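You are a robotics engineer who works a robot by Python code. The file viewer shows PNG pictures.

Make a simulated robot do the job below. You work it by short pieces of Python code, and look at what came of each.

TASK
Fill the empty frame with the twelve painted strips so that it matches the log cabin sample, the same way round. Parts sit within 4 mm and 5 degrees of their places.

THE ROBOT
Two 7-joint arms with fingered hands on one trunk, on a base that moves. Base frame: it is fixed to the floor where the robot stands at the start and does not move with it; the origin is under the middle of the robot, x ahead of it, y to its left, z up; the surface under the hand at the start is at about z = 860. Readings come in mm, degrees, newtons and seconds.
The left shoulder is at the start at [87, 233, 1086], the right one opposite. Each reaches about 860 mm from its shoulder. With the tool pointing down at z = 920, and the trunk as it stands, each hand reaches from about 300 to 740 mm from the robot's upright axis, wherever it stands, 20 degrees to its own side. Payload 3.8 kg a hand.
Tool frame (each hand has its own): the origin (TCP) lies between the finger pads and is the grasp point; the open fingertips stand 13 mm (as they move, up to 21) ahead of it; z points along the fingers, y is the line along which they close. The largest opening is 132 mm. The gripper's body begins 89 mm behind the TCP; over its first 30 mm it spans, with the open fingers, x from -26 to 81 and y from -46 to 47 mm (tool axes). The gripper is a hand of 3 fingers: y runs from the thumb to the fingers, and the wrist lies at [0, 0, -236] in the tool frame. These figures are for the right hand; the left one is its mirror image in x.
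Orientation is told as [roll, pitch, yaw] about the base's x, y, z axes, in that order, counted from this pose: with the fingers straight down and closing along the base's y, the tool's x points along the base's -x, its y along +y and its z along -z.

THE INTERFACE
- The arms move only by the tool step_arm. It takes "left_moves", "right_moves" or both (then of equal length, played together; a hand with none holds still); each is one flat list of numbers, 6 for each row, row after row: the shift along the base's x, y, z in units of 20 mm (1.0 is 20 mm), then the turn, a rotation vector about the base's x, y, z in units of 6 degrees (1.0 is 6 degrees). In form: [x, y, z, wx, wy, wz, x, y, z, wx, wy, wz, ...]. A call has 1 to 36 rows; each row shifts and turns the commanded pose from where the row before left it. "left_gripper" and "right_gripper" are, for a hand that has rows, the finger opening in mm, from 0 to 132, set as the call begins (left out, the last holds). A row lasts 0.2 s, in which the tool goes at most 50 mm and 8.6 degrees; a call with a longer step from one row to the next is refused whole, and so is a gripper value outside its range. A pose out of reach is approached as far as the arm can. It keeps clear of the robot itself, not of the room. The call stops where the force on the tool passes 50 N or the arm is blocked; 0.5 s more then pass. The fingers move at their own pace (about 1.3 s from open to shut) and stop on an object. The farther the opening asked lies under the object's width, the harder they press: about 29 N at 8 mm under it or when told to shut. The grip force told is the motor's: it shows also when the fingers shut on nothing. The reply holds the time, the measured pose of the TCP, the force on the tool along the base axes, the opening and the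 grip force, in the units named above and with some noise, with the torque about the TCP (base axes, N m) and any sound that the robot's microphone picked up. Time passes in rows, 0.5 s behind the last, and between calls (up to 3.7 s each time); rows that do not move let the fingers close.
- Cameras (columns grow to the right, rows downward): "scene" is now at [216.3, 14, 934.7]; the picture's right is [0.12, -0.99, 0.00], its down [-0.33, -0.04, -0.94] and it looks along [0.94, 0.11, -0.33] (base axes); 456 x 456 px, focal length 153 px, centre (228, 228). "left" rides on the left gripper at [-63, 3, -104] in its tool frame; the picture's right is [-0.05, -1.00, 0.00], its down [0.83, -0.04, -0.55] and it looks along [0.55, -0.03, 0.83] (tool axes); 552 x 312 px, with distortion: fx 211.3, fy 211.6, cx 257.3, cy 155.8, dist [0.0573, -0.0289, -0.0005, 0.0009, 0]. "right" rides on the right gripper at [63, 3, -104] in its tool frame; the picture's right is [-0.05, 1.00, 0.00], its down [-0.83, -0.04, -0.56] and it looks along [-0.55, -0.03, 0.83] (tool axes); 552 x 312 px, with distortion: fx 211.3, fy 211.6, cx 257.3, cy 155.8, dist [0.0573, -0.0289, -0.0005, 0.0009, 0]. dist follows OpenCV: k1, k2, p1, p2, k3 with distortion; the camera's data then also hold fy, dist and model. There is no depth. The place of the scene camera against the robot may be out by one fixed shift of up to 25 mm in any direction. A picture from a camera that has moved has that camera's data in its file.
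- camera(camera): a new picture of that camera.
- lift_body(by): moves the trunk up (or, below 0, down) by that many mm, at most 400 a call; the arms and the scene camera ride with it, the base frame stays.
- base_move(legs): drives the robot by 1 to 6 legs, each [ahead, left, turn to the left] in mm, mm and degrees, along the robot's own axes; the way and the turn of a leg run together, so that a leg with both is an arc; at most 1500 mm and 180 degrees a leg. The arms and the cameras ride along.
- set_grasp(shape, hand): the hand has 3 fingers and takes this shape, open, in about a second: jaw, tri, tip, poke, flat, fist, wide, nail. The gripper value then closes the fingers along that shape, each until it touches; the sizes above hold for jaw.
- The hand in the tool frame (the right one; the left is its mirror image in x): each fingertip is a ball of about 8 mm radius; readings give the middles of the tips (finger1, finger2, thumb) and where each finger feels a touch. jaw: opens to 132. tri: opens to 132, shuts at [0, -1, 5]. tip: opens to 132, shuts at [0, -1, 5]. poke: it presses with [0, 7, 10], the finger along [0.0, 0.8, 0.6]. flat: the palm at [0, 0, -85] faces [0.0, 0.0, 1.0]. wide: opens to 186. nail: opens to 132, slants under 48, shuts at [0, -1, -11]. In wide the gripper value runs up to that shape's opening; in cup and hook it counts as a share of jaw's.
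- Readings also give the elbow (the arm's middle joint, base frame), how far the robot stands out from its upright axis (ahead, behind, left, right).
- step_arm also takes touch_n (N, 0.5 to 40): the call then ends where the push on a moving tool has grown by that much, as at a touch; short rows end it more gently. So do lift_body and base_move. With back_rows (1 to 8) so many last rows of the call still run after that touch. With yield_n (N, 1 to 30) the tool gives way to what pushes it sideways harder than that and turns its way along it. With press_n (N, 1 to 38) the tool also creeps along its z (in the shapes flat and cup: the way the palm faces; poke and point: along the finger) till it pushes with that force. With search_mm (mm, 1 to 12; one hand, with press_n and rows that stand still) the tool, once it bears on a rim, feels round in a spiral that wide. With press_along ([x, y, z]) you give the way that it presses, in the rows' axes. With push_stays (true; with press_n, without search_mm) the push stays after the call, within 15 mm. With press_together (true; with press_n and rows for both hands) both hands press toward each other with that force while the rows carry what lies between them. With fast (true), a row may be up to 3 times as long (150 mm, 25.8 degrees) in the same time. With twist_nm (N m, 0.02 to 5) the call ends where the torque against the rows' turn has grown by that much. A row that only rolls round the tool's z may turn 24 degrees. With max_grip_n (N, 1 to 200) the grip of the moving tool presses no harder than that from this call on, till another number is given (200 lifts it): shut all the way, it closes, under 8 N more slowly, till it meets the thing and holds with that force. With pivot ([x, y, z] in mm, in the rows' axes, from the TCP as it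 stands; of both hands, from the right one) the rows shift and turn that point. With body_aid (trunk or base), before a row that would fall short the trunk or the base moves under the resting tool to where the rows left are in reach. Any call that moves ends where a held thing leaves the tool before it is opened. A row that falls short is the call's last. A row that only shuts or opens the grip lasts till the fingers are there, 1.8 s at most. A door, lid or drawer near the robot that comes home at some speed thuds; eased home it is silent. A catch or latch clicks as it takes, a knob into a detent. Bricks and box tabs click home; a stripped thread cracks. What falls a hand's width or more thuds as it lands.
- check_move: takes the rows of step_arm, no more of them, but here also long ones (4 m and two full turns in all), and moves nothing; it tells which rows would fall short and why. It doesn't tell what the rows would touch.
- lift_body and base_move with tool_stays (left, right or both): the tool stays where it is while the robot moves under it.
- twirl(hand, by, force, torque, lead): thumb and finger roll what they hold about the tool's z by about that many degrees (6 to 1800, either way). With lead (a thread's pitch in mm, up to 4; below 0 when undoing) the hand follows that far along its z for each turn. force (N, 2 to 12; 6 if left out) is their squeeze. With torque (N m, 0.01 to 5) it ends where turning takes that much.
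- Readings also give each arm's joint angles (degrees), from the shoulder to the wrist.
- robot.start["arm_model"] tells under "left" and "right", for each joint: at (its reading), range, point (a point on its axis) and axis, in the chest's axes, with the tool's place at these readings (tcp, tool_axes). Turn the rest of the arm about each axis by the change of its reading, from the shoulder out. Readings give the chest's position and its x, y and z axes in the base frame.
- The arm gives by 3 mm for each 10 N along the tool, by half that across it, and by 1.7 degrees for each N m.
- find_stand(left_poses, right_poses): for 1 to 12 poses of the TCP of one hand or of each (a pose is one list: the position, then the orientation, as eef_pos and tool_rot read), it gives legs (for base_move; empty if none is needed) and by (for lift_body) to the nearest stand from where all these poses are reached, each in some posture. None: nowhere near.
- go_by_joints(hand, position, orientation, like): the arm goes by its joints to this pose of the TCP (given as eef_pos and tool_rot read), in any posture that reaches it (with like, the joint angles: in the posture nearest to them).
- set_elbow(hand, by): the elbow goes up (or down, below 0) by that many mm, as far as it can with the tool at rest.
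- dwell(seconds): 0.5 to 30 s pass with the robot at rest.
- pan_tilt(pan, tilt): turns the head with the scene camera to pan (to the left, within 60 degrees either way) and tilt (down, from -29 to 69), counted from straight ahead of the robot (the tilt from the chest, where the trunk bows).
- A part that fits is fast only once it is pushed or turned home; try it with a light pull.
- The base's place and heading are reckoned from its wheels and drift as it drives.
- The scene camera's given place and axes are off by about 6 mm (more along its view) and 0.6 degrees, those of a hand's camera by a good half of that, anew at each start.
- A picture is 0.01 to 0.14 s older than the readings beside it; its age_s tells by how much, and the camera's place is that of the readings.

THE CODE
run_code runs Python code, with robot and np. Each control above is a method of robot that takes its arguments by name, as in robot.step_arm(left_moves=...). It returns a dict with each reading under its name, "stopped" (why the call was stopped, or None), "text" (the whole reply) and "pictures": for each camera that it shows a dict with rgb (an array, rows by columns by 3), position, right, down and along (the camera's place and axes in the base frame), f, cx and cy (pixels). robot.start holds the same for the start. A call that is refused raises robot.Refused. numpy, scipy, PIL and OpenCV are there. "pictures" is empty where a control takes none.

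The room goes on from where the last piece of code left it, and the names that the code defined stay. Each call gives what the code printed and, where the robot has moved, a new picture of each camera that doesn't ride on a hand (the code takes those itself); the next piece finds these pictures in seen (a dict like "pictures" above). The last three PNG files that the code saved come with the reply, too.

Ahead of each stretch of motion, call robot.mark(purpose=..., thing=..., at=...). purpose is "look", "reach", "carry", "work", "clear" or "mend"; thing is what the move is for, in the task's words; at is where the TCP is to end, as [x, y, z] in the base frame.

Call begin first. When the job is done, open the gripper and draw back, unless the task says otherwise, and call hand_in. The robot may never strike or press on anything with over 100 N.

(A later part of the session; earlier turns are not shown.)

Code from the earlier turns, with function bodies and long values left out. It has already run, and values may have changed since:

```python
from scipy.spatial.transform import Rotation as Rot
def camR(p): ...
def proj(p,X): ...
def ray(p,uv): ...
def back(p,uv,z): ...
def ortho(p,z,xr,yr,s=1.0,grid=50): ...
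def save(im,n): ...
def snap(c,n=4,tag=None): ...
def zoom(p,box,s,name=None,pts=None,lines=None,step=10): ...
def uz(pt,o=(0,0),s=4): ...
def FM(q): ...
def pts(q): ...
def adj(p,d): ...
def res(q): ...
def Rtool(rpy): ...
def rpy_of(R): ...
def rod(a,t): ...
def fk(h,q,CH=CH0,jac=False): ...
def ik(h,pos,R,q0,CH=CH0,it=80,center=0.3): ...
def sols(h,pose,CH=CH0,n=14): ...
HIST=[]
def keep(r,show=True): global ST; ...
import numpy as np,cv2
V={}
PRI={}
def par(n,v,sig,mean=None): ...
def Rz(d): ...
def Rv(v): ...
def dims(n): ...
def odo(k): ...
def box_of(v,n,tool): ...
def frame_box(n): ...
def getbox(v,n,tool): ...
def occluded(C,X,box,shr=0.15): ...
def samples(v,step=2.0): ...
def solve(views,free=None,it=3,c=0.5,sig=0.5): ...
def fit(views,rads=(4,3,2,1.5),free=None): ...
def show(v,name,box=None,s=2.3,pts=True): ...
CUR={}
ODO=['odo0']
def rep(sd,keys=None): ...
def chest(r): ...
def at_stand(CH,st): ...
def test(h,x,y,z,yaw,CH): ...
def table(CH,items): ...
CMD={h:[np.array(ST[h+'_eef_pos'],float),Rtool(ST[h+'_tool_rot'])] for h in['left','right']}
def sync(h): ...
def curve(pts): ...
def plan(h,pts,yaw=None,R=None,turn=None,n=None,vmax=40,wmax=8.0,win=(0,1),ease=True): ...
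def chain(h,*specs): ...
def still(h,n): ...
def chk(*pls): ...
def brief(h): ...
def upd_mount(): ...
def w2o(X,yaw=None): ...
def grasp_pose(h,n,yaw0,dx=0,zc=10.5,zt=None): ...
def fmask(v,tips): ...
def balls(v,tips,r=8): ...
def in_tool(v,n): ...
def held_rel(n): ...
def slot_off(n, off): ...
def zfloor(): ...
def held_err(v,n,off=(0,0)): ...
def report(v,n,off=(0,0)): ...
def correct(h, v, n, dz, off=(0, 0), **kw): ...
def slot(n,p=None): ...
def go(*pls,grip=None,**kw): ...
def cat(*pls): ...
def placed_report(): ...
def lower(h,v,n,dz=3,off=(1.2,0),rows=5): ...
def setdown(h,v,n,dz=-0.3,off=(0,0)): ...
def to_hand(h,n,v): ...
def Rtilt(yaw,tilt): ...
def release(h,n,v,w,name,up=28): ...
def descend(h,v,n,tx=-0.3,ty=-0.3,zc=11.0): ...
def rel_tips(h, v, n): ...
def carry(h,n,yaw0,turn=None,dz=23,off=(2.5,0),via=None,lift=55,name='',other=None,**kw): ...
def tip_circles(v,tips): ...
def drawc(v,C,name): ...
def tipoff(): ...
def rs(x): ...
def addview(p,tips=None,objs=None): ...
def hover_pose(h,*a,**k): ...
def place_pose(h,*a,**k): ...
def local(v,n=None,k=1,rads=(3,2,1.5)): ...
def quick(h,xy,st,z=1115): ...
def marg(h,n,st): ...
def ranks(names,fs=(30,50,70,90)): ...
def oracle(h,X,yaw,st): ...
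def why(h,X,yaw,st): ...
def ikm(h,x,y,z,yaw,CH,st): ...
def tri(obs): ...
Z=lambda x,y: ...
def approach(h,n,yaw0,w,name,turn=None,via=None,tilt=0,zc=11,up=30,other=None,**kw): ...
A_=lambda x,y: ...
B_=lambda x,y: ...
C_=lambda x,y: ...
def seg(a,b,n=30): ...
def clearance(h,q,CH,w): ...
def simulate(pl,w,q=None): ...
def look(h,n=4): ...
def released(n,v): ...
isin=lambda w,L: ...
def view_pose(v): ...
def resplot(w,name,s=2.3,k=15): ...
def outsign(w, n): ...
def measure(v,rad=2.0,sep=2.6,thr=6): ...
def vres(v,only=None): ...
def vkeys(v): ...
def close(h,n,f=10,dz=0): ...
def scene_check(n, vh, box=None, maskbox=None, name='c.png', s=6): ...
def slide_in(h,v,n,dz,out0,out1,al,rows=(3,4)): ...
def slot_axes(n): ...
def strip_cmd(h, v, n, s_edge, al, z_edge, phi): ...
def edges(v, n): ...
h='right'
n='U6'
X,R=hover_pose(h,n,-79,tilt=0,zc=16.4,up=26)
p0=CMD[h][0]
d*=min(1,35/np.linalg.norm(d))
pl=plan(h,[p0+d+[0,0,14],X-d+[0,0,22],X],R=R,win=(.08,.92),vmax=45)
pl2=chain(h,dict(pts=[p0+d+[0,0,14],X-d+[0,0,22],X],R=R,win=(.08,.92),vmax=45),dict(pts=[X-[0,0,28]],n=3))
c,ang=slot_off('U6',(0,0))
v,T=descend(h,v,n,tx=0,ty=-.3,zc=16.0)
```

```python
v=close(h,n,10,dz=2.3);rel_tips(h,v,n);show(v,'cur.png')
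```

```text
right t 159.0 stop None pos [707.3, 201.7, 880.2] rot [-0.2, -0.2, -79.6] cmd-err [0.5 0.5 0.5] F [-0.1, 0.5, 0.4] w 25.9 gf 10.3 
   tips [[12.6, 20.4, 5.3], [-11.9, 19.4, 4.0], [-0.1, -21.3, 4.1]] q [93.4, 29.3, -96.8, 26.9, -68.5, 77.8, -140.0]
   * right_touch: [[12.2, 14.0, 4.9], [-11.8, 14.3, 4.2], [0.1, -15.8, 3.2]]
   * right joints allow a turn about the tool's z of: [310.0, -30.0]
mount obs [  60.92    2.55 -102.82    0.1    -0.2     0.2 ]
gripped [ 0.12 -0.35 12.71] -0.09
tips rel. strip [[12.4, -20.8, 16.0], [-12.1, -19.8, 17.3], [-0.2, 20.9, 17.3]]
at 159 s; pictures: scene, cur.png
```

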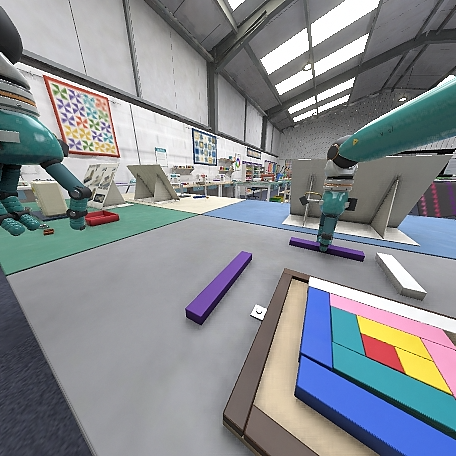

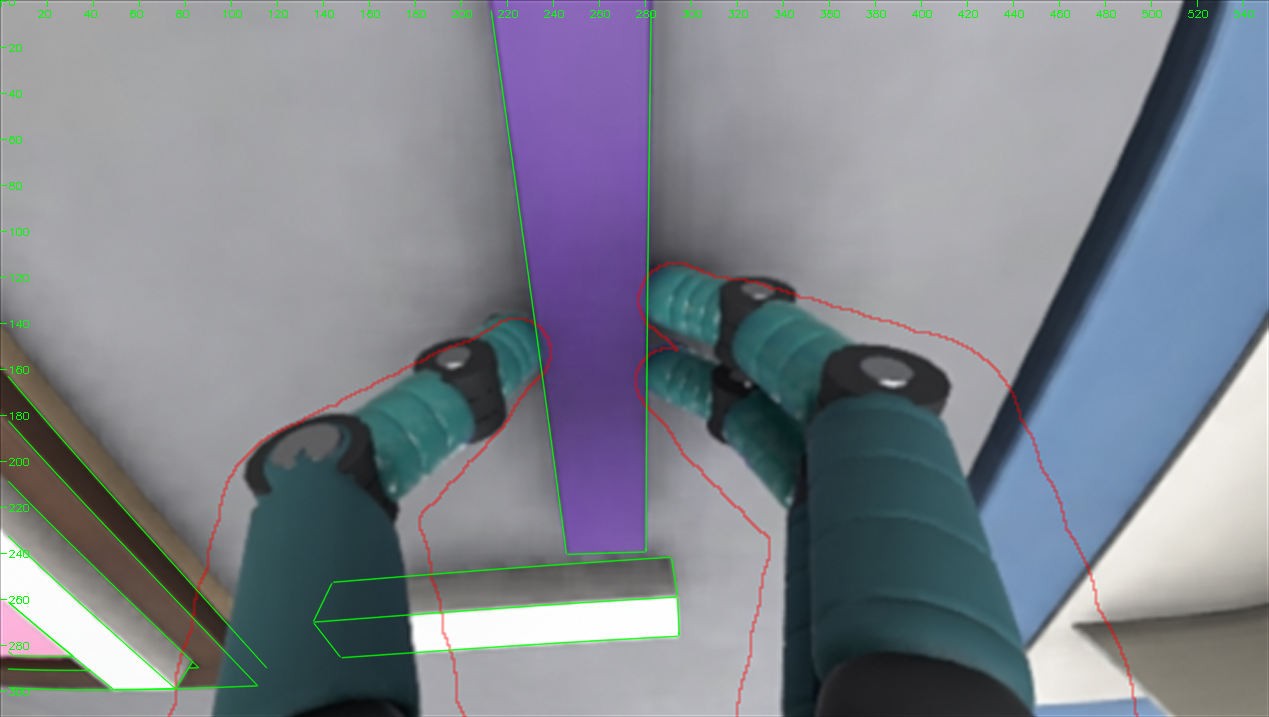

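```python
for k in V:
    if k.endswith('right') and '_h' in k: print(k,V[k].round(2),PRI[k][0].round(2))
for r in HIST[-14:]: print(r['time'],r['right_width'],r.get('right_touch'))
X,R=place_pose(h,n,193,23,(9,-.7));print(X,rpy_of(R))
p0=CMD[h][0]
pl=plan(h,[p0+[-8,0,40],X+[25,0,32],X],R=R,turn=-88,win=(.12,.92),vmax=36);chk(pl);simulate(pl,26)
```

```text
Y1_h12right [-0.42  0.18  7.53  0.15 -2.04  0.53] [0.06 0.7  7.45 0.   0.   0.  ]
Y2_h19right [ 0.59 -1.31  6.79 -0.04 -0.68 -0.22] [ 0.63 -1.03  6.74  0.    0.    0.  ]
T3_h34right [-0.18 -2.08  6.53  0.05 -0.36 -0.18] [ 0.   -2.96  6.73  0.    0.    0.  ]
B4_h42right [ 1.1   0.4   8.19 -0.1  -0.16 -0.02] [1.32 0.71 7.98 0.   0.   0.  ]
P3_h50right [-1.17 -2.57  9.88 -0.   -0.07 -0.09] [-0.6  -2.58  9.95  0.    0.    0.  ]
P4_h57right [-0.05  0.42  9.53  0.03 -0.13  0.18] [0.29 0.61 9.5  0.   0.   0.  ]
B5_h64right [-0.81 -0.8  11.06  0.    0.    0.  ] [-0.81 -0.8  11.06  0.    0.    0.  ]
B5_h65right [-1.12 -0.87 10.65  0.    0.12  0.26] [-1.12 -0.73 11.09  0.    0.    0.  ]
W6_h73right [-0.02  1.48 12.38  0.   -0.03  0.13] [ 0.04  1.66 12.42  0.    0.    0.  ]
U6_h80right [ 0.12 -0.35 12.71  0.    0.    0.  ] [ 0.12 -0.35 12.71  0.    0.    0.  ]
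131.8 24.5 [[11.7, 13.6, 4.7], [-12.2, 15.0, 8.1], [0.6, -16.3, 4.2]]
132.7 24.5 [[10.7, 14.3, 4.7], [-10.8, 12.8, 6.1], [-0.2, -16.2, 4.3]]
133.3 24.5 [[11.4, 14.0, 5.0], [-11.2, 14.3, 6.0], [0.7, -16.2, 4.2]]
135.5 40.2 None
139.9 52.7 None
141.6 52.7 None
143.3 24.8 [[11.2, 15.8, 4.5], [-12.3, 16.1, 4.1], [0.5, -13.4, 4.2]]
147.5 24.0 [[11.1, 15.6, 4.5], [-12.1, 15.7, 5.0], [-0.2, -13.9, 4.0]]
149.3 24.0 [[11.3, 16.0, 5.5], [-11.1, 16.0, 4.9], [0.4, -15.3, 4.3]]
151.5 23.9 [[10.9, 16.3, 5.4], [-12.1, 15.8, 5.3], [0.3, -13.6, 4.5]]
153.8 36.1 None
155.6 53.8 None
157.3 53.8 None
159.0 25.9 [[12.2, 14.0, 4.9], [-11.8, 14.3, 4.2], [0.1, -15.8, 3.2]]
[418.54634618 185.31032177 912.43100242] [   0.            0.         -168.18423942]
17 rows: every row is in reach
min clearance {'fore': 243, 'wrist': 341, 'palm': 374, 'cam': 435, 'fing': 369} end q [ 116.   43. -110.  109.  -76.   57.   14.] elbow [ 503.  -54. 1307.]
at 159 s; pictures: scene
```

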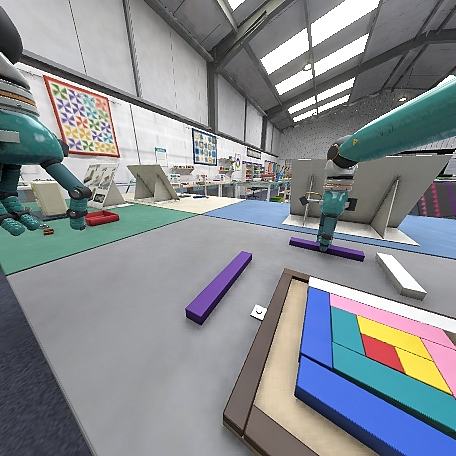

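```python
robot.mark(purpose='carry',thing='shorter purple strip',at=(X-[0,0,18]).round(1).tolist())
go(pl);v=look(h);local(v,n,rads=(5,3,2,1.5));report(v,n);edges(v,n);print(V[v['pert']]);placed_report();show(v,'cur.png')
```

```text
right t 162.8 stop None pos [417.5, 185.1, 912.7] rot [-0.2, 0.0, -167.9] cmd-err [-1.  -0.2  0.3] F [0.3, 0.0, 0.1] w 24.4 gf 10.0 
   tips [[12.6, 20.4, 5.3], [-11.9, 19.4, 4.0], [-0.1, -21.3, 4.1]] q [118.2, 42.3, -113.8, 109.3, -74.1, 53.5, 13.2]
   * right_touch: [[11.3, 13.9, 5.3], [-12.6, 14.0, 5.3], [-0.7, -15.0, 4.5]]
   * right joints allow a turn about the tool's z of: [190.0, -180.0]
mount obs [  61.99    4.85 -103.62    0.15   -0.04    0.1 ]
U6 err (a,b,z) [-2.08  7.56 22.62] yaw 0.47 tilt [-0.21 -0.02] in hand [ 0.12 -0.26 12.96 -0.01 -0.31 -0.31]
inner [[82.26, -76.47, 22.96], [83.74, 102.47, 22.29]] outer [[111.27, -76.72, 22.95], [112.76, 102.23, 22.28]] rim 105.74
[ 1.12913265  0.25522321 -0.40957042  0.00947814  0.01201956 -0.02085955]
Y1 [0.06 0.18] 0.03 | Y2 [-0.28 -0.6 ] -0.31 | T2 [-0.17 -0.52] 0.7 | T3 [-1.1   0.25] -0.26 | P3 [-1.23  0.04] -0.29 | P4 [-0.57 -0.36] -0.16 | B4 [ 0.23 -0.12] -0.3 | B5 [-5.85 -0.94] -1.18 | W6 [-1.    1.24] -0.49 |
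at 163 s; pictures: scene, cur.png
```

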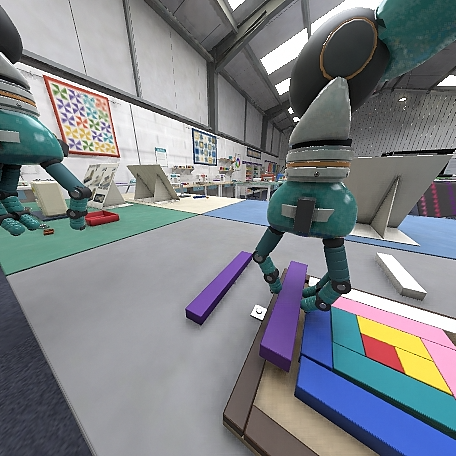

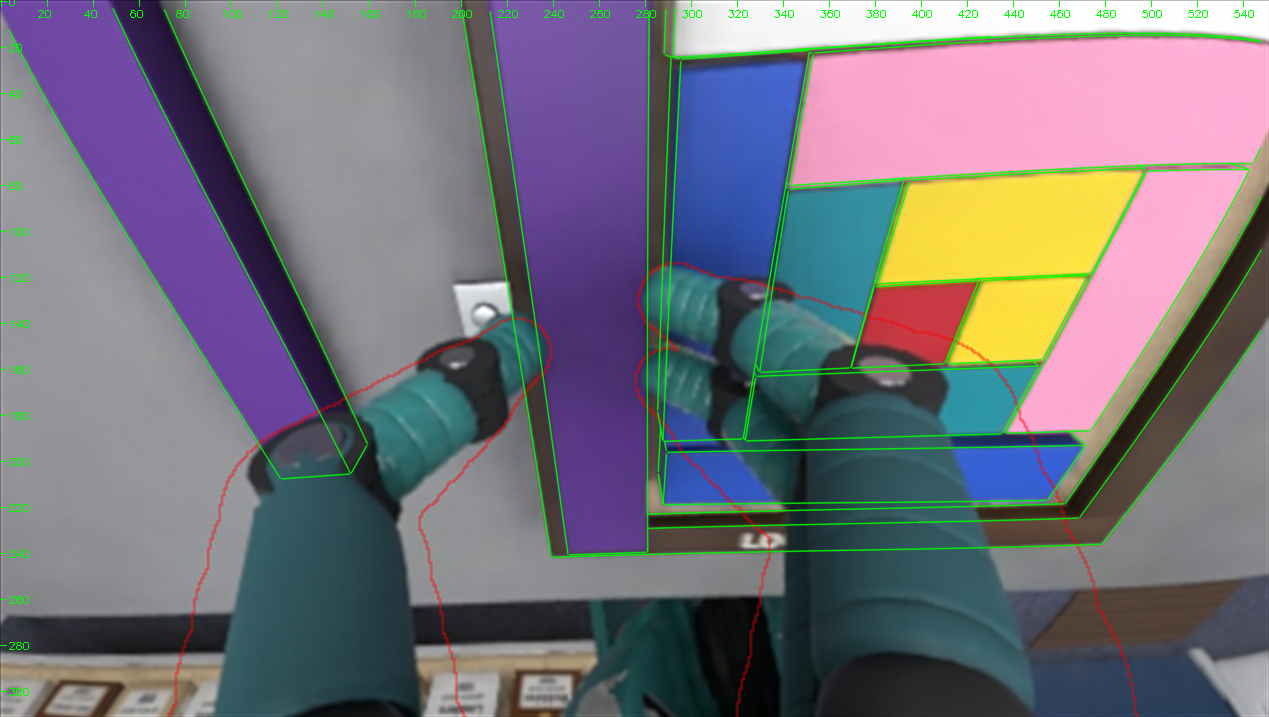

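```python
par('B4_j',V[CUR['B4'][1]]+np.r_[(Rz(12.8)@[-2,0,0])[:2],0],[.6,.6,.4]);CUR['B4']=('floor','B4_j')
v=slide_in(h,v,n,12.0,6.0,-1.2,-0.7)
par('W6_g',V[CUR['W6'][1]],[1.5,1.5,.5]);CUR['W6']=('floor','W6_g')
local(v,n);report(v,n);edges(v,n);placed_report();show(v,'cur.png')
```

```text
right t 164.6 stop None pos [422.4, 178.4, 901.2] rot [-0.2, 0.2, -168.5] cmd-err [ 0.7  1.4 -0.6] F [-0.3, 0.6, -0.3] w 24.4 gf 9.9 
   tips [[12.6, 20.4, 5.3], [-11.9, 19.4, 4.0], [-0.1, -21.3, 4.1]] q [117.7, 42.7, -115.6, 110.1, -75.4, 51.7, 13.9]
   * right_touch: [[11.3, 13.6, 4.6], [-12.4, 13.5, 6.0], [-0.3, -15.0, 3.9]]
   * right joints allow a turn about the tool's z of: [190.0, -190.0]
mount obs [  63.65    5.06 -103.8    -0.09   -0.02    0.09]
U6 err (a,b,z) [ 0.39 -0.82 11.98] yaw -0.09 tilt [0.1  0.02] in hand [ 0.12 -0.13 12.76  0.    0.04 -0.27]
inner [[74.76, -74.1, 11.82], [74.49, 104.86, 12.13]] outer [[103.77, -74.06, 11.83], [103.51, 104.9, 12.14]] rim 105.74
Y1 [0.06 0.18] 0.03 | Y2 [-0.28 -0.6 ] -0.31 | T2 [-0.17 -0.52] 0.7 | T3 [-1.1   0.25] -0.26 | P3 [-1.17  0.06] -0.39 | P4 [-1.04 -0.36] -0.49 | B4 [-2.04 -0.12] -0.25 | B5 [-5.95 -1.01] -1.23 | W6 [-1.    1.24] -0.49 |
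at 165 s; pictures: scene, cur.png
```

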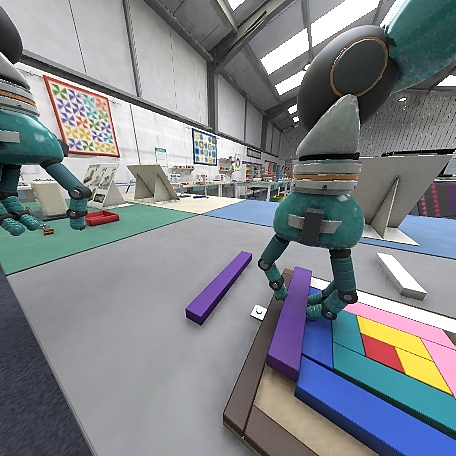

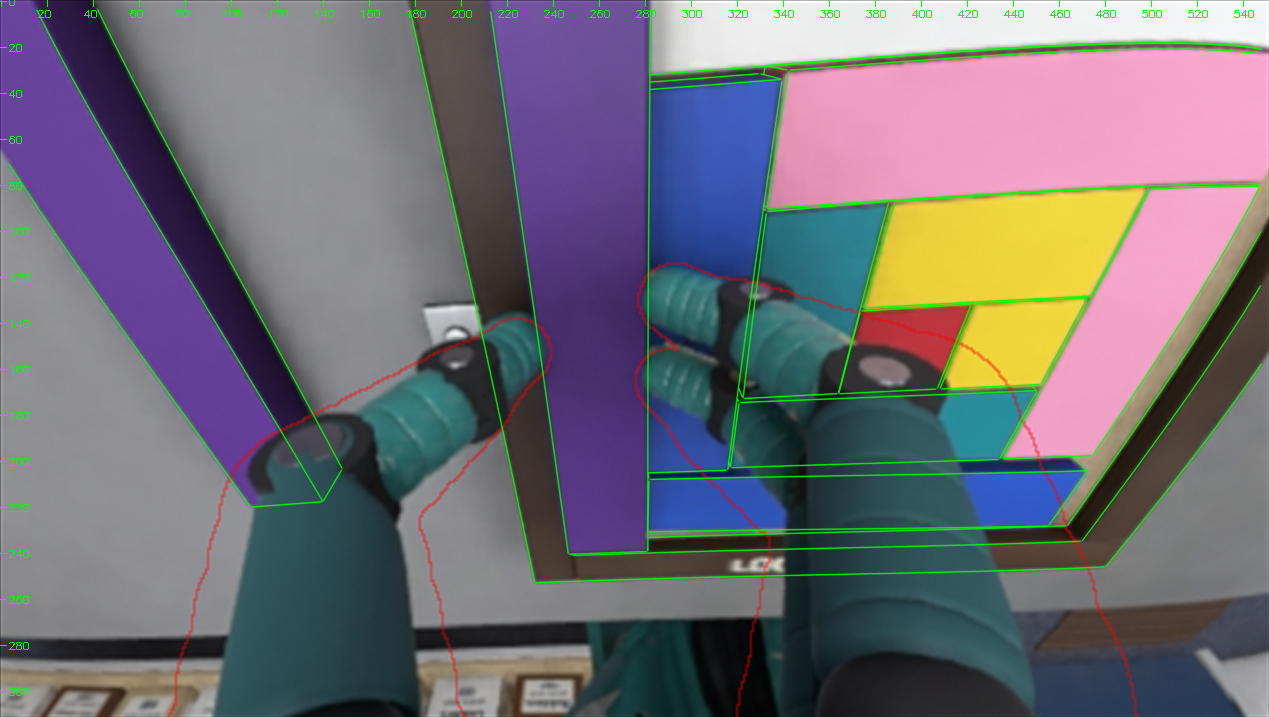

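```python
X1,R1=strip_cmd(h,v,n,-1.1,-1.0,4.8,12.5);print(X1-CMD[h][0],rpy_of(R1))
pl=plan(h,[X1],R=R1,n=7,ease=False)
if chk(pl):
    go(pl,touch_n=3.5);v=look(h);local(v,n);report(v,n);edges(v,n);placed_report();show(v,'cur.png')
```

```text
[-2.31032989  4.32666138 -4.51024933] [  12.52149452    0.00322342 -168.58366221]
7 rows: every row is in reach
right t 166.4 stop None pos [418.5, 181.4, 899.2] rot [12.2, -0.1, -169.0] cmd-err [-0.9  0.   1.9] F [-0.2, 0.1, -1.0] w 24.4 gf 9.8 
   tips [[12.6, 20.4, 5.3], [-11.9, 19.4, 4.0], [-0.1, -21.3, 4.1]] q [117.4, 33.1, -114.7, 99.4, -67.1, 64.2, 10.4]
   * right_touch: [[11.4, 14.4, 5.0], [-11.8, 14.4, 4.9], [-0.2, -15.5, 4.1]]
   * right joints allow a turn about the tool's z of: [190.0, -180.0]
mount obs [  62.51    4.11 -101.64    0.17    0.11    0.12]
U6 err (a,b,z) [-2.28  0.51  9.04] yaw -0.98 tilt [  0.41 -12.32] in hand [ 0.18  0.52 12.67  0.01  0.39  0.29]
inner [[75.98, -76.99, 11.72], [72.9, 101.93, 13.01]] outer [[104.31, -76.46, 5.48], [101.23, 102.46, 6.77]] rim 105.74
Y1 [0.06 0.18] 0.03 | Y2 [-0.28 -0.6 ] -0.31 | T2 [-0.17 -0.52] 0.7 | T3 [-1.1   0.25] -0.26 | P3 [-1.17 -0.43] -0.43 | P4 [-1.05 -0.63] -0.49 | B4 [-2.16 -0.12] -0.18 | B5 [-6.02 -1.01] -1.14 | W6 [-0.93  1.24] -0.24 |
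at 166 s; pictures: scene, cur.png
```

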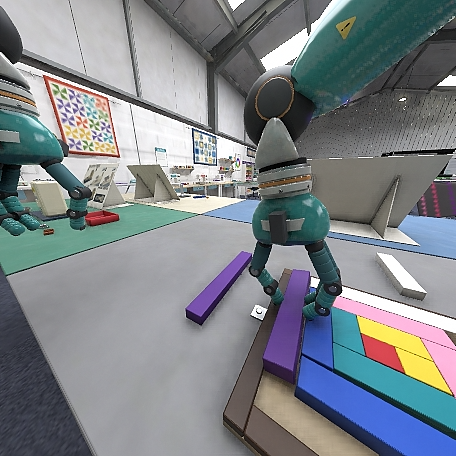

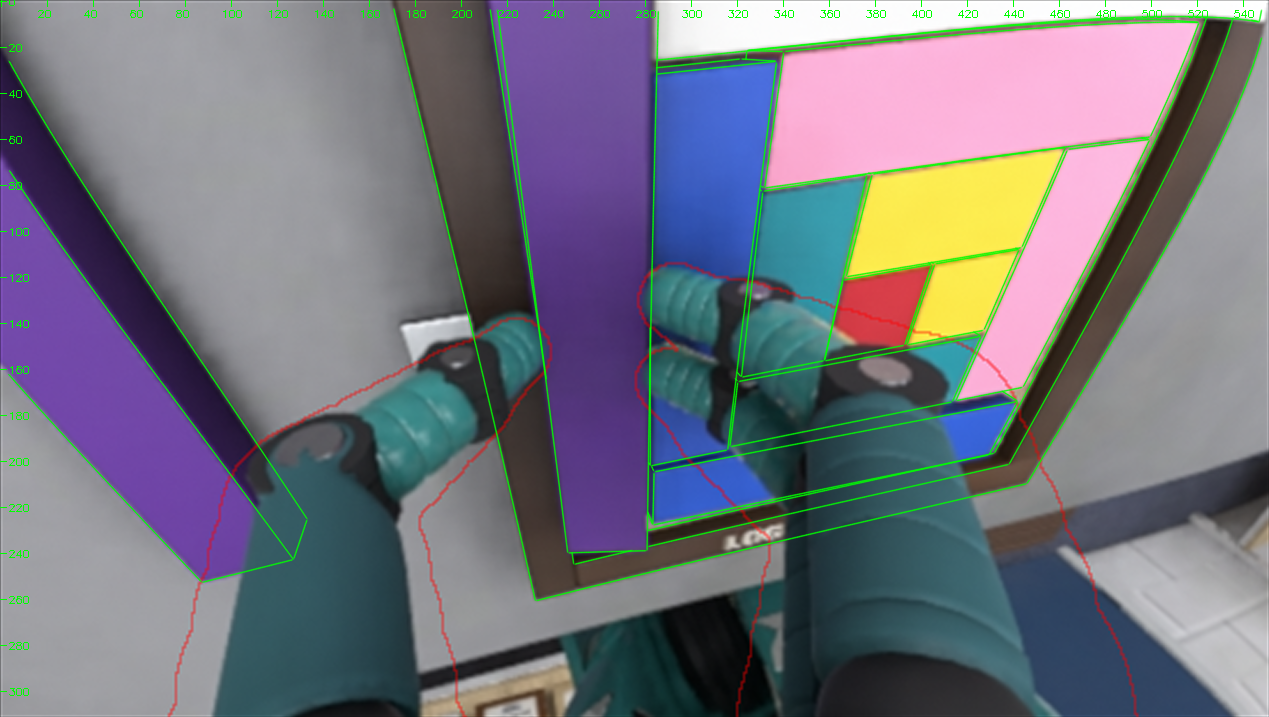

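```python
v=look(h,8);local(v,n);report(v,n);edges(v,n);print(V[v['pert']])
show(v,'a.png',box=(180,0,340,160),s=6);show(v,'b.png',box=(200,150,340,290),s=6)
p=snap('scene');zoom(p,(220,250,360,400),6,'z.png')
```

```text
mount obs [  62.51    4.11 -101.64    0.17    0.11    0.12]
U6 err (a,b,z) [-2.32  0.41  9.06] yaw -1.05 tilt [  0.42 -12.31] in hand [ 0.19  0.61 12.68  0.01  0.37  0.37]
inner [[75.98, -77.04, 11.72], [72.7, 101.87, 13.04]] outer [[104.31, -76.48, 5.48], [101.03, 102.44, 6.8]] rim 105.74
[0.1384472  0.29381243 0.56101055 0.1331019  0.0497087  0.05863305]
at 166 s; pictures: a.png, b.png, z.png
```

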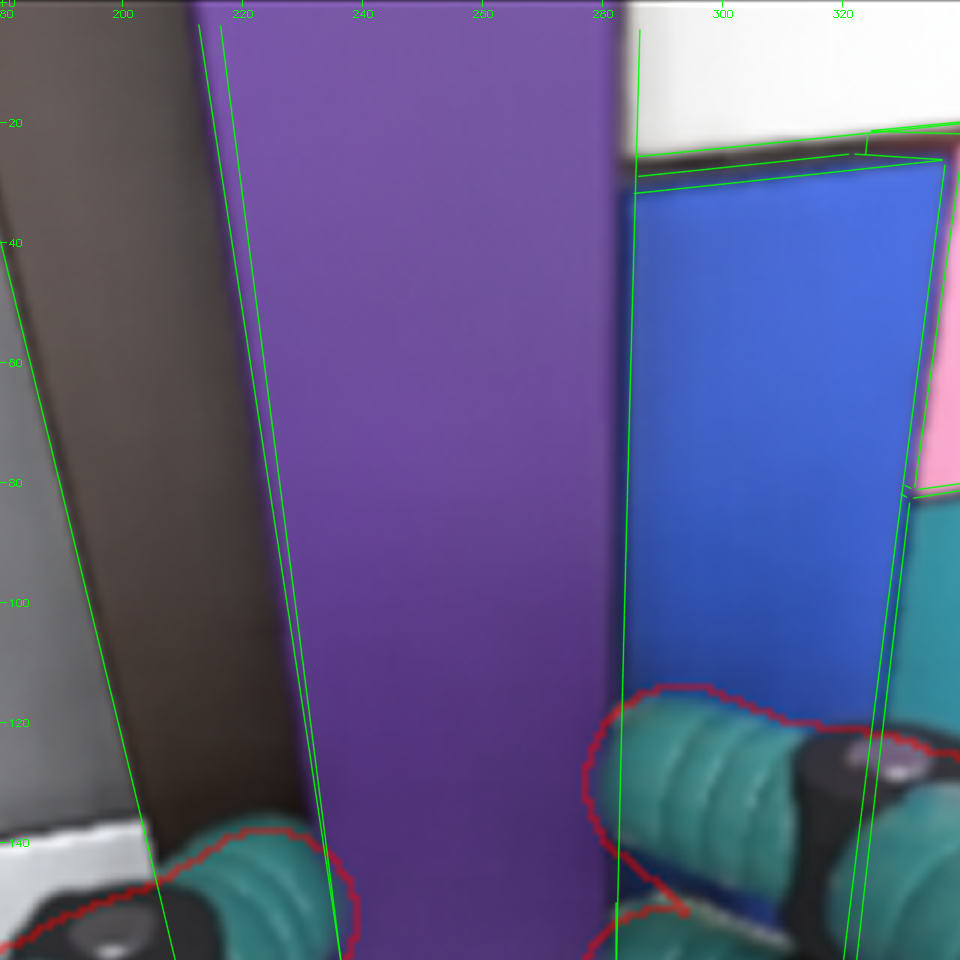

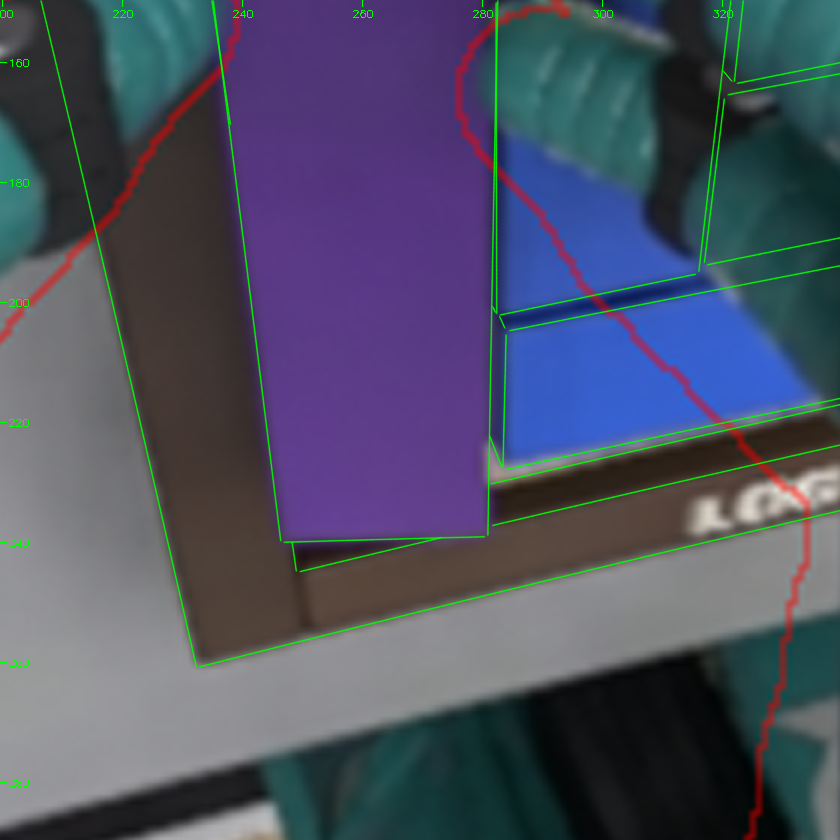

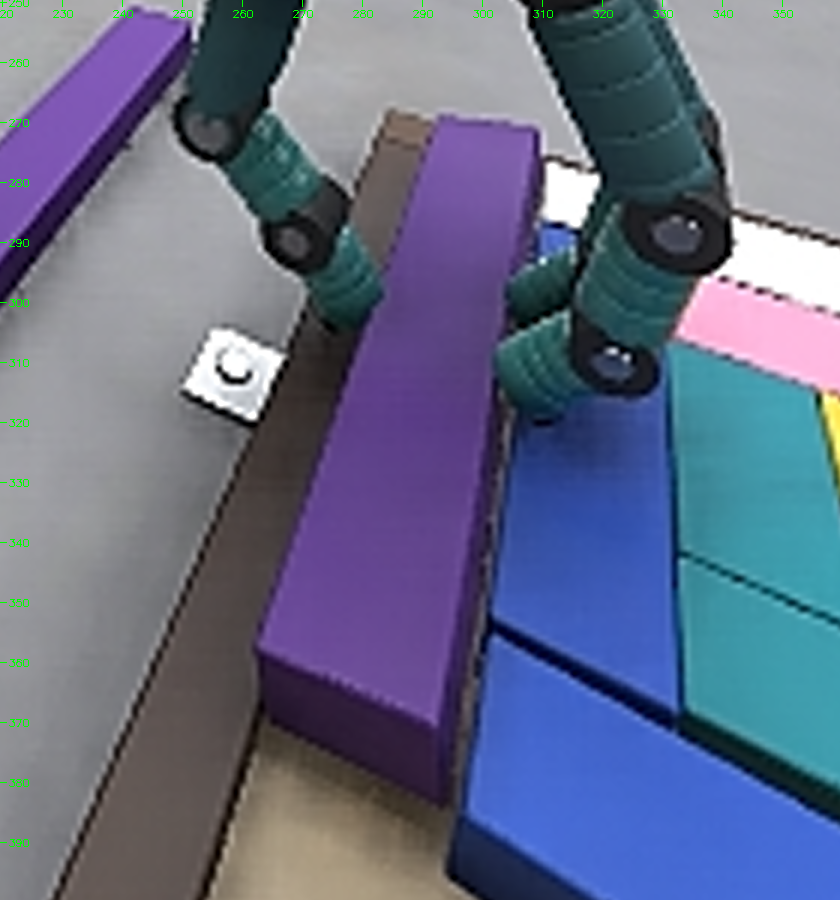

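```python
k=CUR[n][1];V[k][:]=[.12,-.15,12.76,0,.04,-.27];PRI[k][0][:]=V[k];PRI[k][1][:]=[.1,.08,.1,.1,.1,.05]
local(v,n,rads=(2,1.5));report(v,n);edges(v,n);print(V[v['pert']]);placed_report()
X1,R1=strip_cmd(h,v,n,-1.6,-1.5,4.8,12.5);print(X1-CMD[h][0],rpy_of(R1))
```

```text
U6 err (a,b,z) [-2.35  1.06  8.8 ] yaw -0.52 tilt [  0.05 -12.31] in hand [ 0.15 -0.13 12.82 -0.    0.11 -0.27]
inner [[75.8, -76.97, 12.04], [74.17, 101.97, 12.19]] outer [[104.14, -76.71, 5.8], [102.5, 102.23, 5.96]] rim 105.74
[0.14378102 0.2424954  0.59171933 0.14813342 0.039316   0.0247229 ]
Y1 [0.06 0.18] 0.03 | Y2 [-0.28 -0.6 ] -0.31 | T2 [-0.17 -0.52] 0.7 | T3 [-1.1   0.25] -0.26 | P3 [-1.27 -0.43] -0.44 | P4 [-1.05 -0.83] -0.39 | B4 [-2.24 -0.12] -0.08 | B5 [-6.08 -1.25] -1.11 | W6 [-1.01  1.24] -0.25 | 
[ 0.90884432 -0.24008815 -1.06611895] [  12.61380934   -0.0444639  -168.06183267]
at 166 s; pictures: none, as the robot has not moved
```

```python
v=release(h,n,v,36,'shorter purple strip',up=24)
show(v,'cur.png');p=snap('scene');zoom(p,(220,250,360,400),6,'z.png')
```

```text
right t 168.4 stop None pos [419.1, 180.7, 922.5] rot [12.2, -0.1, -169.0] cmd-err [-0.3 -0.7  1.2] F [-0.1, 0.6, -0.2] w 34.9 gf 0.0 
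   tips [[11.8, 26.3, 6.4], [-11.4, 25.9, 5.9], [0.6, -27.8, 3.9]] q [119.4, 35.0, -113.3, 100.2, -65.5, 66.5, 9.5]
   * right joints allow a turn about the tool's z of: [190.0, -180.0]
mount obs [  63.76    3.69 -102.86    0.23   -0.02   -0.03]
Y1 [0.06 0.18] 0.03 | Y2 [-0.28 -0.6 ] -0.31 | T2 [-0.17 -0.52] 0.7 | T3 [-1.1   0.25] -0.26 | P3 [-1.27 -0.33] -0.4 | P4 [-1.05 -0.92] -0.28 | B4 [-2.2  -0.12] -0.08 | B5 [-6.01 -1.39] -1.18 | W6 [-0.99  1.29] -0.23 | U6 [-2.24 -0.81] -1.1 |
at 168 s; pictures: scene, cur.png, z.png
```

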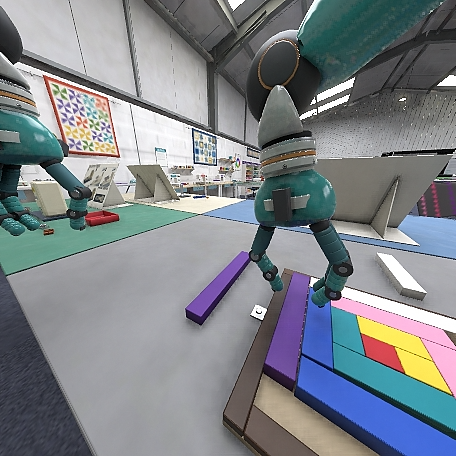

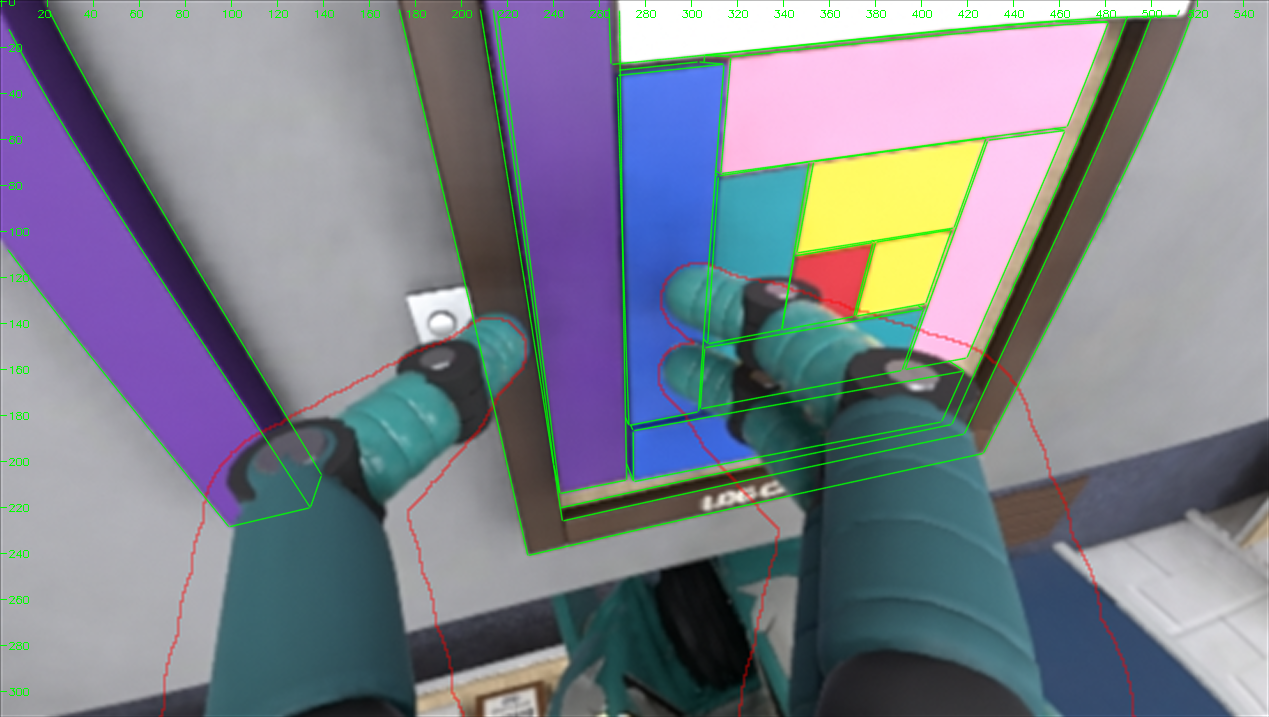

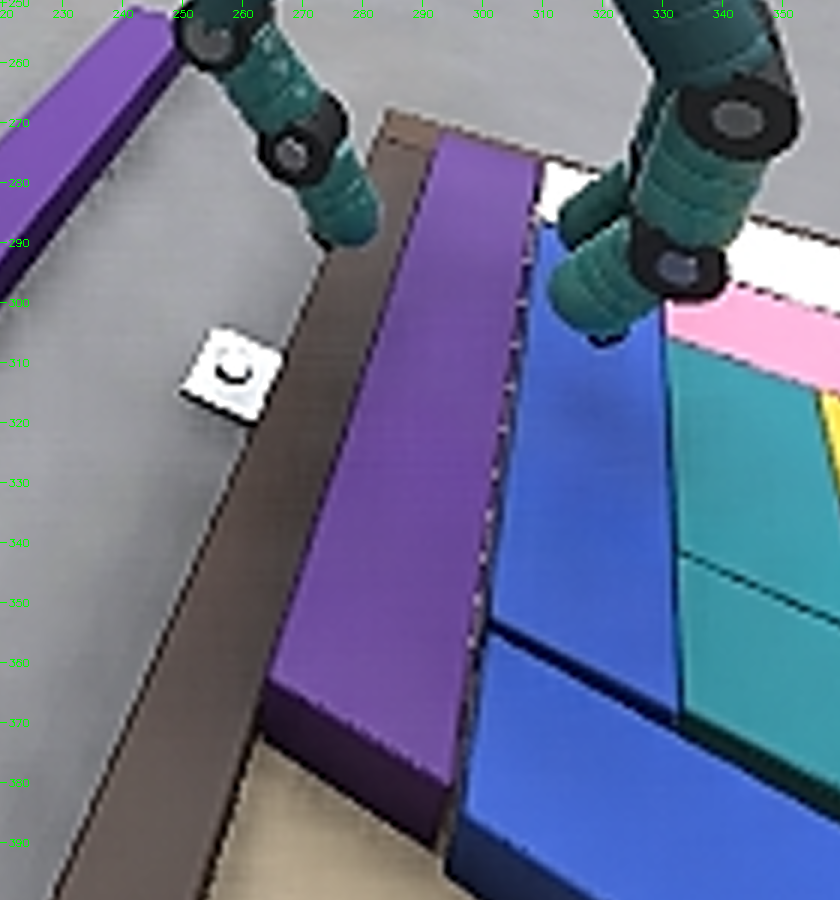

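```python
print(ST['text'])
p=snap('scene');print(p['position'],p['along'])
CHn=chest(ST);st0=np.array([57.4,8.1,36.]);Rr=Rz(-st0[2]);CHr=(Rr@(CHn[0]-[st0[0],st0[1],0]),Rr@CHn[1]);print(CHr)
print('cam in robot',Rr@(np.array(p['position'])-[st0[0],st0[1],0]))
for r in HIST:
    pass
def best(h,X,R,CH):
    out=None
    for j2 in (30,70,110):
      for j7 in (-120,0,120):
        q0=np.array([100,j2,-100,110,-75,65,j7],float)
        q,e,m,el=ik(h,X,R,q0,CH,it=40)
        if out is None or (e>1,-m)<(out[1]>1,-out[2]): out=(q,e,m,el)
    return out
def rolled(n,yaw,phi,out=0):
    ov,av=slot_axes(n);c,_=slot_off(n,(out,0));return c+[0,0,897]+ov*np.sin(np.radians(phi))*20,Rot.from_rotvec(np.cross([0,0,1],ov)*np.radians(phi)).as_matrix()@Rtool([0,0,yaw])
for st in [(0,0,0),(-20,20,0),(0,-33,36),(-10,-10,18)]:
    CH=at_stand(CHr,st);print('stand',st)
    for hh,nm,X,R in [('right','W5 193',*rolled('W5',193,12.5)),('right','W5 13',*rolled('W5',13,12.5)),('left','U7 pick',np.array([415.5,314,880]),Rtool([0,0,15])),('left','U7 103',*rolled('U7',103,12.5)),('left','U7 -77',*rolled('U7',-77,12.5)),('right','U7 pick',np.array([415.5,314,880]),Rtool([0,0,195])),('right','U7 283',*rolled('U7',283,12.5)),('right','U7 103',*rolled('U7',103,12.5))]:
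        q,e,m,el=best(hh,X,R,CH);w=Rz(-st[2])@(X+R@[0,0,-236]-[st[0],st[1],0]);print('  ',hh,nm,q.round(0),round(e,1),round(m,1),'wrist',w.round(0))
```

```text
time: 168.4
left_eef_pos: [206.4, 506.5, 989.4]
left_tool_rot: [-0.4, -0.2, 51.2]
left_ft_force: [-0.1, 0.8, -0.4]
left_torque: [-0.05, 0.02, -0.05]
left_width: 57.3
left_grasp_force: 0.1
left_shape: jaw
left_fingertips: [[-12.2, 36.0, 5.2], [12.1, 36.8, 5.2], [-0.7, -37.7, 4.0]]
left_joint angles: [82.7, 84.6, -69.1, 112.5, -81.5, 85.5, -27.9]
left_elbow: [-92.8, 531.4, 1244.8]
right_eef_pos: [419.1, 180.7, 922.5]
right_tool_rot: [12.2, -0.1, -169.0]
right_ft_force: [-0.1, 0.6, -0.2]
right_torque: [-0.03, -0.01, 0.0]
right_width: 34.9
right_grasp_force: 0.0
right_shape: jaw
right_fingertips: [[11.8, 26.3, 6.4], [-11.4, 25.9, 5.9], [0.6, -27.8, 3.9]]
right_joint angles: [119.4, 35.0, -113.3, 100.2, -65.5, 66.5, 9.5]
right_elbow: [477.2, -12.6, 1316.9]
right joints allow a turn about the tool's z of: [190.0, -180.0]
trunk travel left (down, up): [-476.0, 6.0]
robot x, y, heading: [57.4, 8.1, 36.0]
stands out: [501.0, 280.0, 587.0, 326.0]
chest position: [47.3, -0.4, 1178.5]
chest axes: [[0.801, 0.5792, -0.151], [-0.586, 0.8103, 0.0001], [0.1224, 0.0884, 0.9885]]
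head pan, tilt: [6.6, 19.4]
[ 233.8  151.4 1067. ] [ 0.6959  0.6371 -0.3316]
(array([ -13.16724629,   -0.9400134 , 1178.5       ]), array([[ 0.98846783,  0.00219843,  0.1509839 ],
       [-0.00223334,  0.99998863, -0.00042781],
       [-0.151     ,  0.0001    ,  0.9885    ]]))
cam in robot [ 226.94022446   12.24681679 1067.        ]
stand (0, 0, 0)
   right W5 193 [100.  39. -94.  93. -76.  60. -33.] 0.0 51.0 wrist [ 456.  -50. 1127.]
   right W5 13 [ 115.   35. -115.   93.  -57.   44.  138.] 0.0 32.0 wrist [ 456.  -50. 1127.]
   left U7 pick [  98.   79. -108.  111.  -85.   60.  -27.] 0.0 33.1 wrist [ 416.  314. 1116.]
   left U7 103 [ 110.   43. -104.  130. -105.   67.  126.] 0.0 13.5 wrist [ 282.   59. 1127.]
   left U7 -77 [ 111.   42. -105.  130. -105.   66.  -53.] 0.0 13.5 wrist [ 282.   59. 1127.]
   right U7 pick [108. -17. -89.  23. -74.  78. -38.] 94.1 6.0 wrist [ 416.  314. 1116.]
   right U7 283 [ 113.   22. -100.  112.  -99.   63.  -77.] 0.0 31.7 wrist [ 282.   59. 1127.]
   right U7 103 [ 114.   22. -100.  112.  -98.   62.  103.] 0.0 31.8 wrist [ 282.   59. 1127.]
stand (-20, 20, 0)
   right W5 193 [ 98.  41. -93.  90. -76.  62. -39.] 0.0 53.5 wrist [ 476.  -70. 1127.]
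   right W5 13 [ 108.   39. -107.   90.  -63.   51.  137.] 0.0 35.1 wrist [ 476.  -70. 1127.]
   left U7 pick [  99.   74. -108.  107.  -83.   60.  -26.] 0.0 37.0 wrist [ 436.  294. 1116.]
   left U7 103 [ 110.   40. -104.  125. -102.   66.  123.] 0.0 19.4 wrist [ 302.   39. 1127.]
   left U7 -77 [ 111.   39. -104.  125. -102.   65.  -57.] 0.0 19.4 wrist [ 302.   39. 1127.]
   right U7 pick [107. -17. -89.  20. -74.  79. -42.] 80.7 6.1 wrist [ 436.  294. 1116.]
   right U7 283 [ 112.   26. -100.  113.  -99.   62.  -80.] 0.0 31.4 wrist [ 302.   39. 1127.]
   right U7 103 [ 113.   26. -101.  113.  -99.   61.  100.] 0.0 31.5 wrist [ 302.   39. 1127.]
stand (0, -33, 36)
   right W5 193 [ 100.   81. -107.  125.  -89.   49.   -7.] 0.0 18.9 wrist [ 359. -282. 1127.]
   right W5 13 [  94.   82. -100.  125.  -90.   52. -172.] 50.6 0.0 wrist [ 359. -282. 1127.]
   left U7 pick [ 102.   28. -100.   66.  -73.   69.  -57.] 0.0 46.2 wrist [ 540.   37. 1116.]
   left U7 103 [114.  17. -99. 107. -97.  61.  93.] 0.0 37.1 wrist [ 282.  -91. 1127.]
   left U7 -77 [113.  17. -98. 107. -97.  62. -87.] 0.0 37.0 wrist [ 282.  -91. 1127.]
   right U7 pick [ 99.  15. -91.  51. -79.  76. -14.] 0.0 38.1 wrist [ 540.   37. 1116.]
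   right U7 283 [ 110.   48. -107.  133. -105.   67.  -46.] 0.0 10.5 wrist [ 282.  -91. 1127.]
   right U7 103 [ 109.   48. -106.  133. -106.   68.  133.] 0.0 10.6 wrist [ 282.  -91. 1127.]
stand (-10, -10, 18)
   right W5 193 [ 104.   60. -106.  109.  -77.   50.  -23.] 0.0 35.5 wrist [ 430. -182. 1127.]
   right W5 13 [ 110.   58. -115.  108.  -72.   44.  155.] 0.0 16.9 wrist [ 430. -182. 1127.]
   left U7 pick [ 97.  53. -99.  89. -81.  67. -39.] 0.0 48.2 wrist [ 505.  177. 1116.]
   left U7 103 [ 113.   29. -102.  116. -100.   63.  108.] 0.0 28.0 wrist [ 299.  -24. 1127.]
   left U7 -77 [ 112.   29. -101.  116. -100.   63.  -72.] 0.0 28.0 wrist [ 299.  -24. 1127.]
   right U7 pick [104. -10. -93.  24. -73.  78. -34.] 12.7 12.9 wrist [ 505.  177. 1116.]
   right U7 283 [ 111.   36. -103.  123. -102.   64.  -63.] 0.0 21.4 wrist [ 299.  -24. 1127.]
   right U7 103 [ 111.   36. -103.  123. -102.   65.  117.] 0.0 21.4 wrist [ 299.  -24. 1127.]
at 168 s; pictures: none, as the robot has not moved
```

```python
n='W5'
X,R=hover_pose(h,n,195,tilt=0,zc=16.2,up=26);X=X+R@[9,0,0];print(X,rpy_of(R))
p0=CMD[h][0];d=X-p0;d[2]=0;d*=min(1,35/np.linalg.norm(d))
pl=plan(h,[p0+d+[0,0,12],X-d+[0,0,22],X],R=R,win=(.08,.92),vmax=45)
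ok=chk(pl);q=simulate(pl,54)
if ok:
    robot.mark(purpose='reach',thing='short white strip',at=(X-[0,0,26]).round(1).tolist())
    go(pl,grip={h:54});v=look(h)
    PRI[CUR[n][1]][0][:]=V[CUR[n][1]];PRI[CUR[n][1]][1][:]=[5,5,2]
    local(v,n,rads=(6,4,3,2,1.5));rel_tips(h,v,n);print(V[CUR[n][1]],V[v['pert']]);show(v,'cur.png')
```

```text
[693.81904801  56.56902482 906.34324884] [   0.          0.       -166.184092]
10 rows: every row is in reach
min clearance {'fore': 182, 'wrist': 207, 'palm': 216, 'cam': 245, 'fing': 207} end q [ 104.   62. -114.   76.  -65.   63.  -43.] elbow [ 537. -167. 1264.]
right t 170.9 stop None pos [694.3, 56.7, 908.7] rot [-0.2, 0.2, -166.1] cmd-err [0.5 0.1 2.4] F [0.5, -0.4, 0.0] w 52.8 gf 0.1 
   tips [[11.5, 34.7, 6.0], [-12.3, 34.5, 5.6], [0.2, -36.2, 3.7]] q [102.9, 62.4, -112.7, 75.0, -65.1, 64.2, -43.8]
   * right joints allow a turn about the tool's z of: [230.0, -130.0]
mount obs [  64.35    5.39 -102.1    -0.17   -0.01    0.03]
tips rel. strip [[20.3, -36.9, 42.7], [-3.5, -36.7, 43.1], [9.0, 34.0, 45.4]]
[683.00617073  64.73496743  14.79123434] [-1.83994488  0.04164026  0.80955152  0.10418097  0.00743185  0.03963297]
at 171 s; pictures: scene, cur.png
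```

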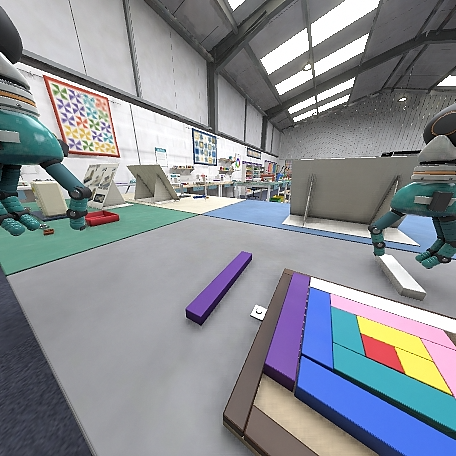

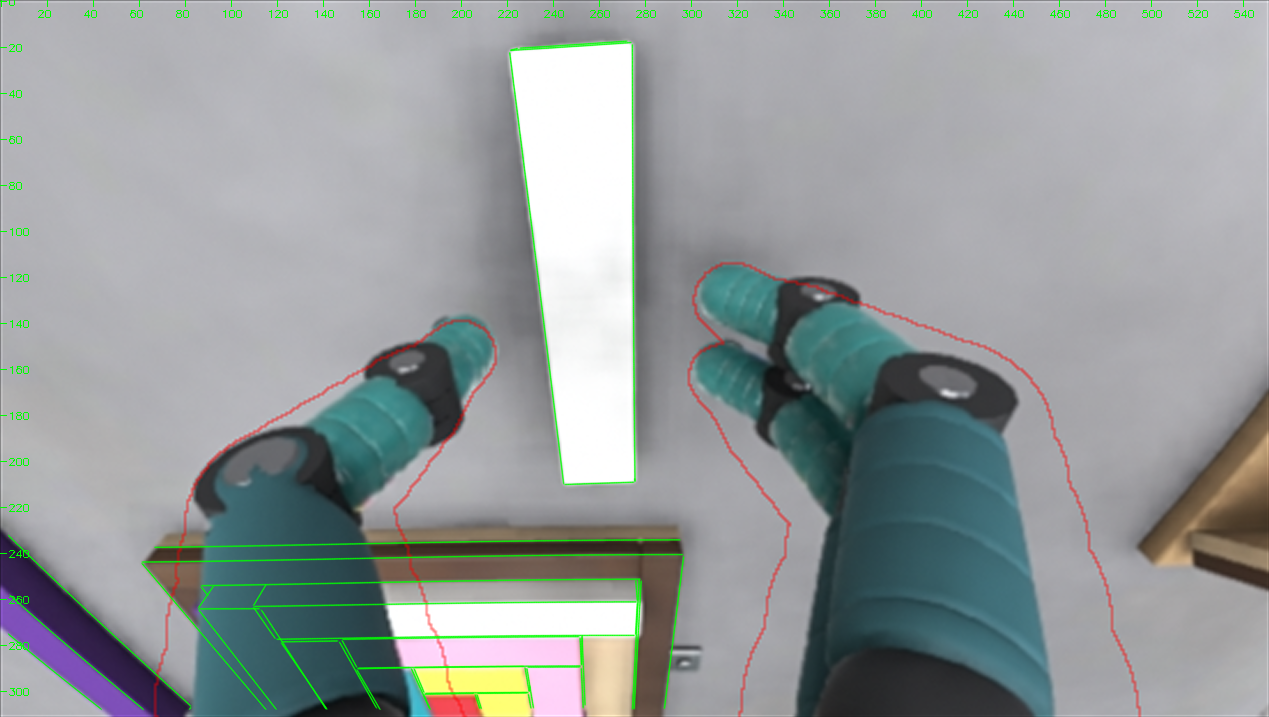

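```python
v,T=descend(h,v,n,tx=-9,ty=-.3,zc=17.0);print(in_tool(v,n)[0]);show(v,'cur.png')
```

```text
descend [ -0.2   1.9 -27.2] -0.0
right t 172.6 stop None pos [693.9, 57.4, 880.6] rot [-0.2, 0.3, -166.1] cmd-err [ 0.3 -1.1  1.5] F [-0.8, -0.6, 0.1] w 52.8 gf 0.2 
   tips [[11.5, 34.7, 6.0], [-12.3, 34.5, 5.6], [0.2, -36.2, 3.7]] q [101.1, 60.5, -114.3, 74.1, -64.9, 60.7, -43.7]
   * right joints allow a turn about the tool's z of: [230.0, -130.0]
mount obs [  63.24    3.93 -101.78   -0.14   -0.02    0.12]
tips rel. strip [[20.1, -34.7, 14.7], [-3.7, -34.5, 15.0], [9.0, 36.2, 17.4]]
[-8.7337932   0.05401183 12.18340028]
at 173 s; pictures: scene, cur.png
```

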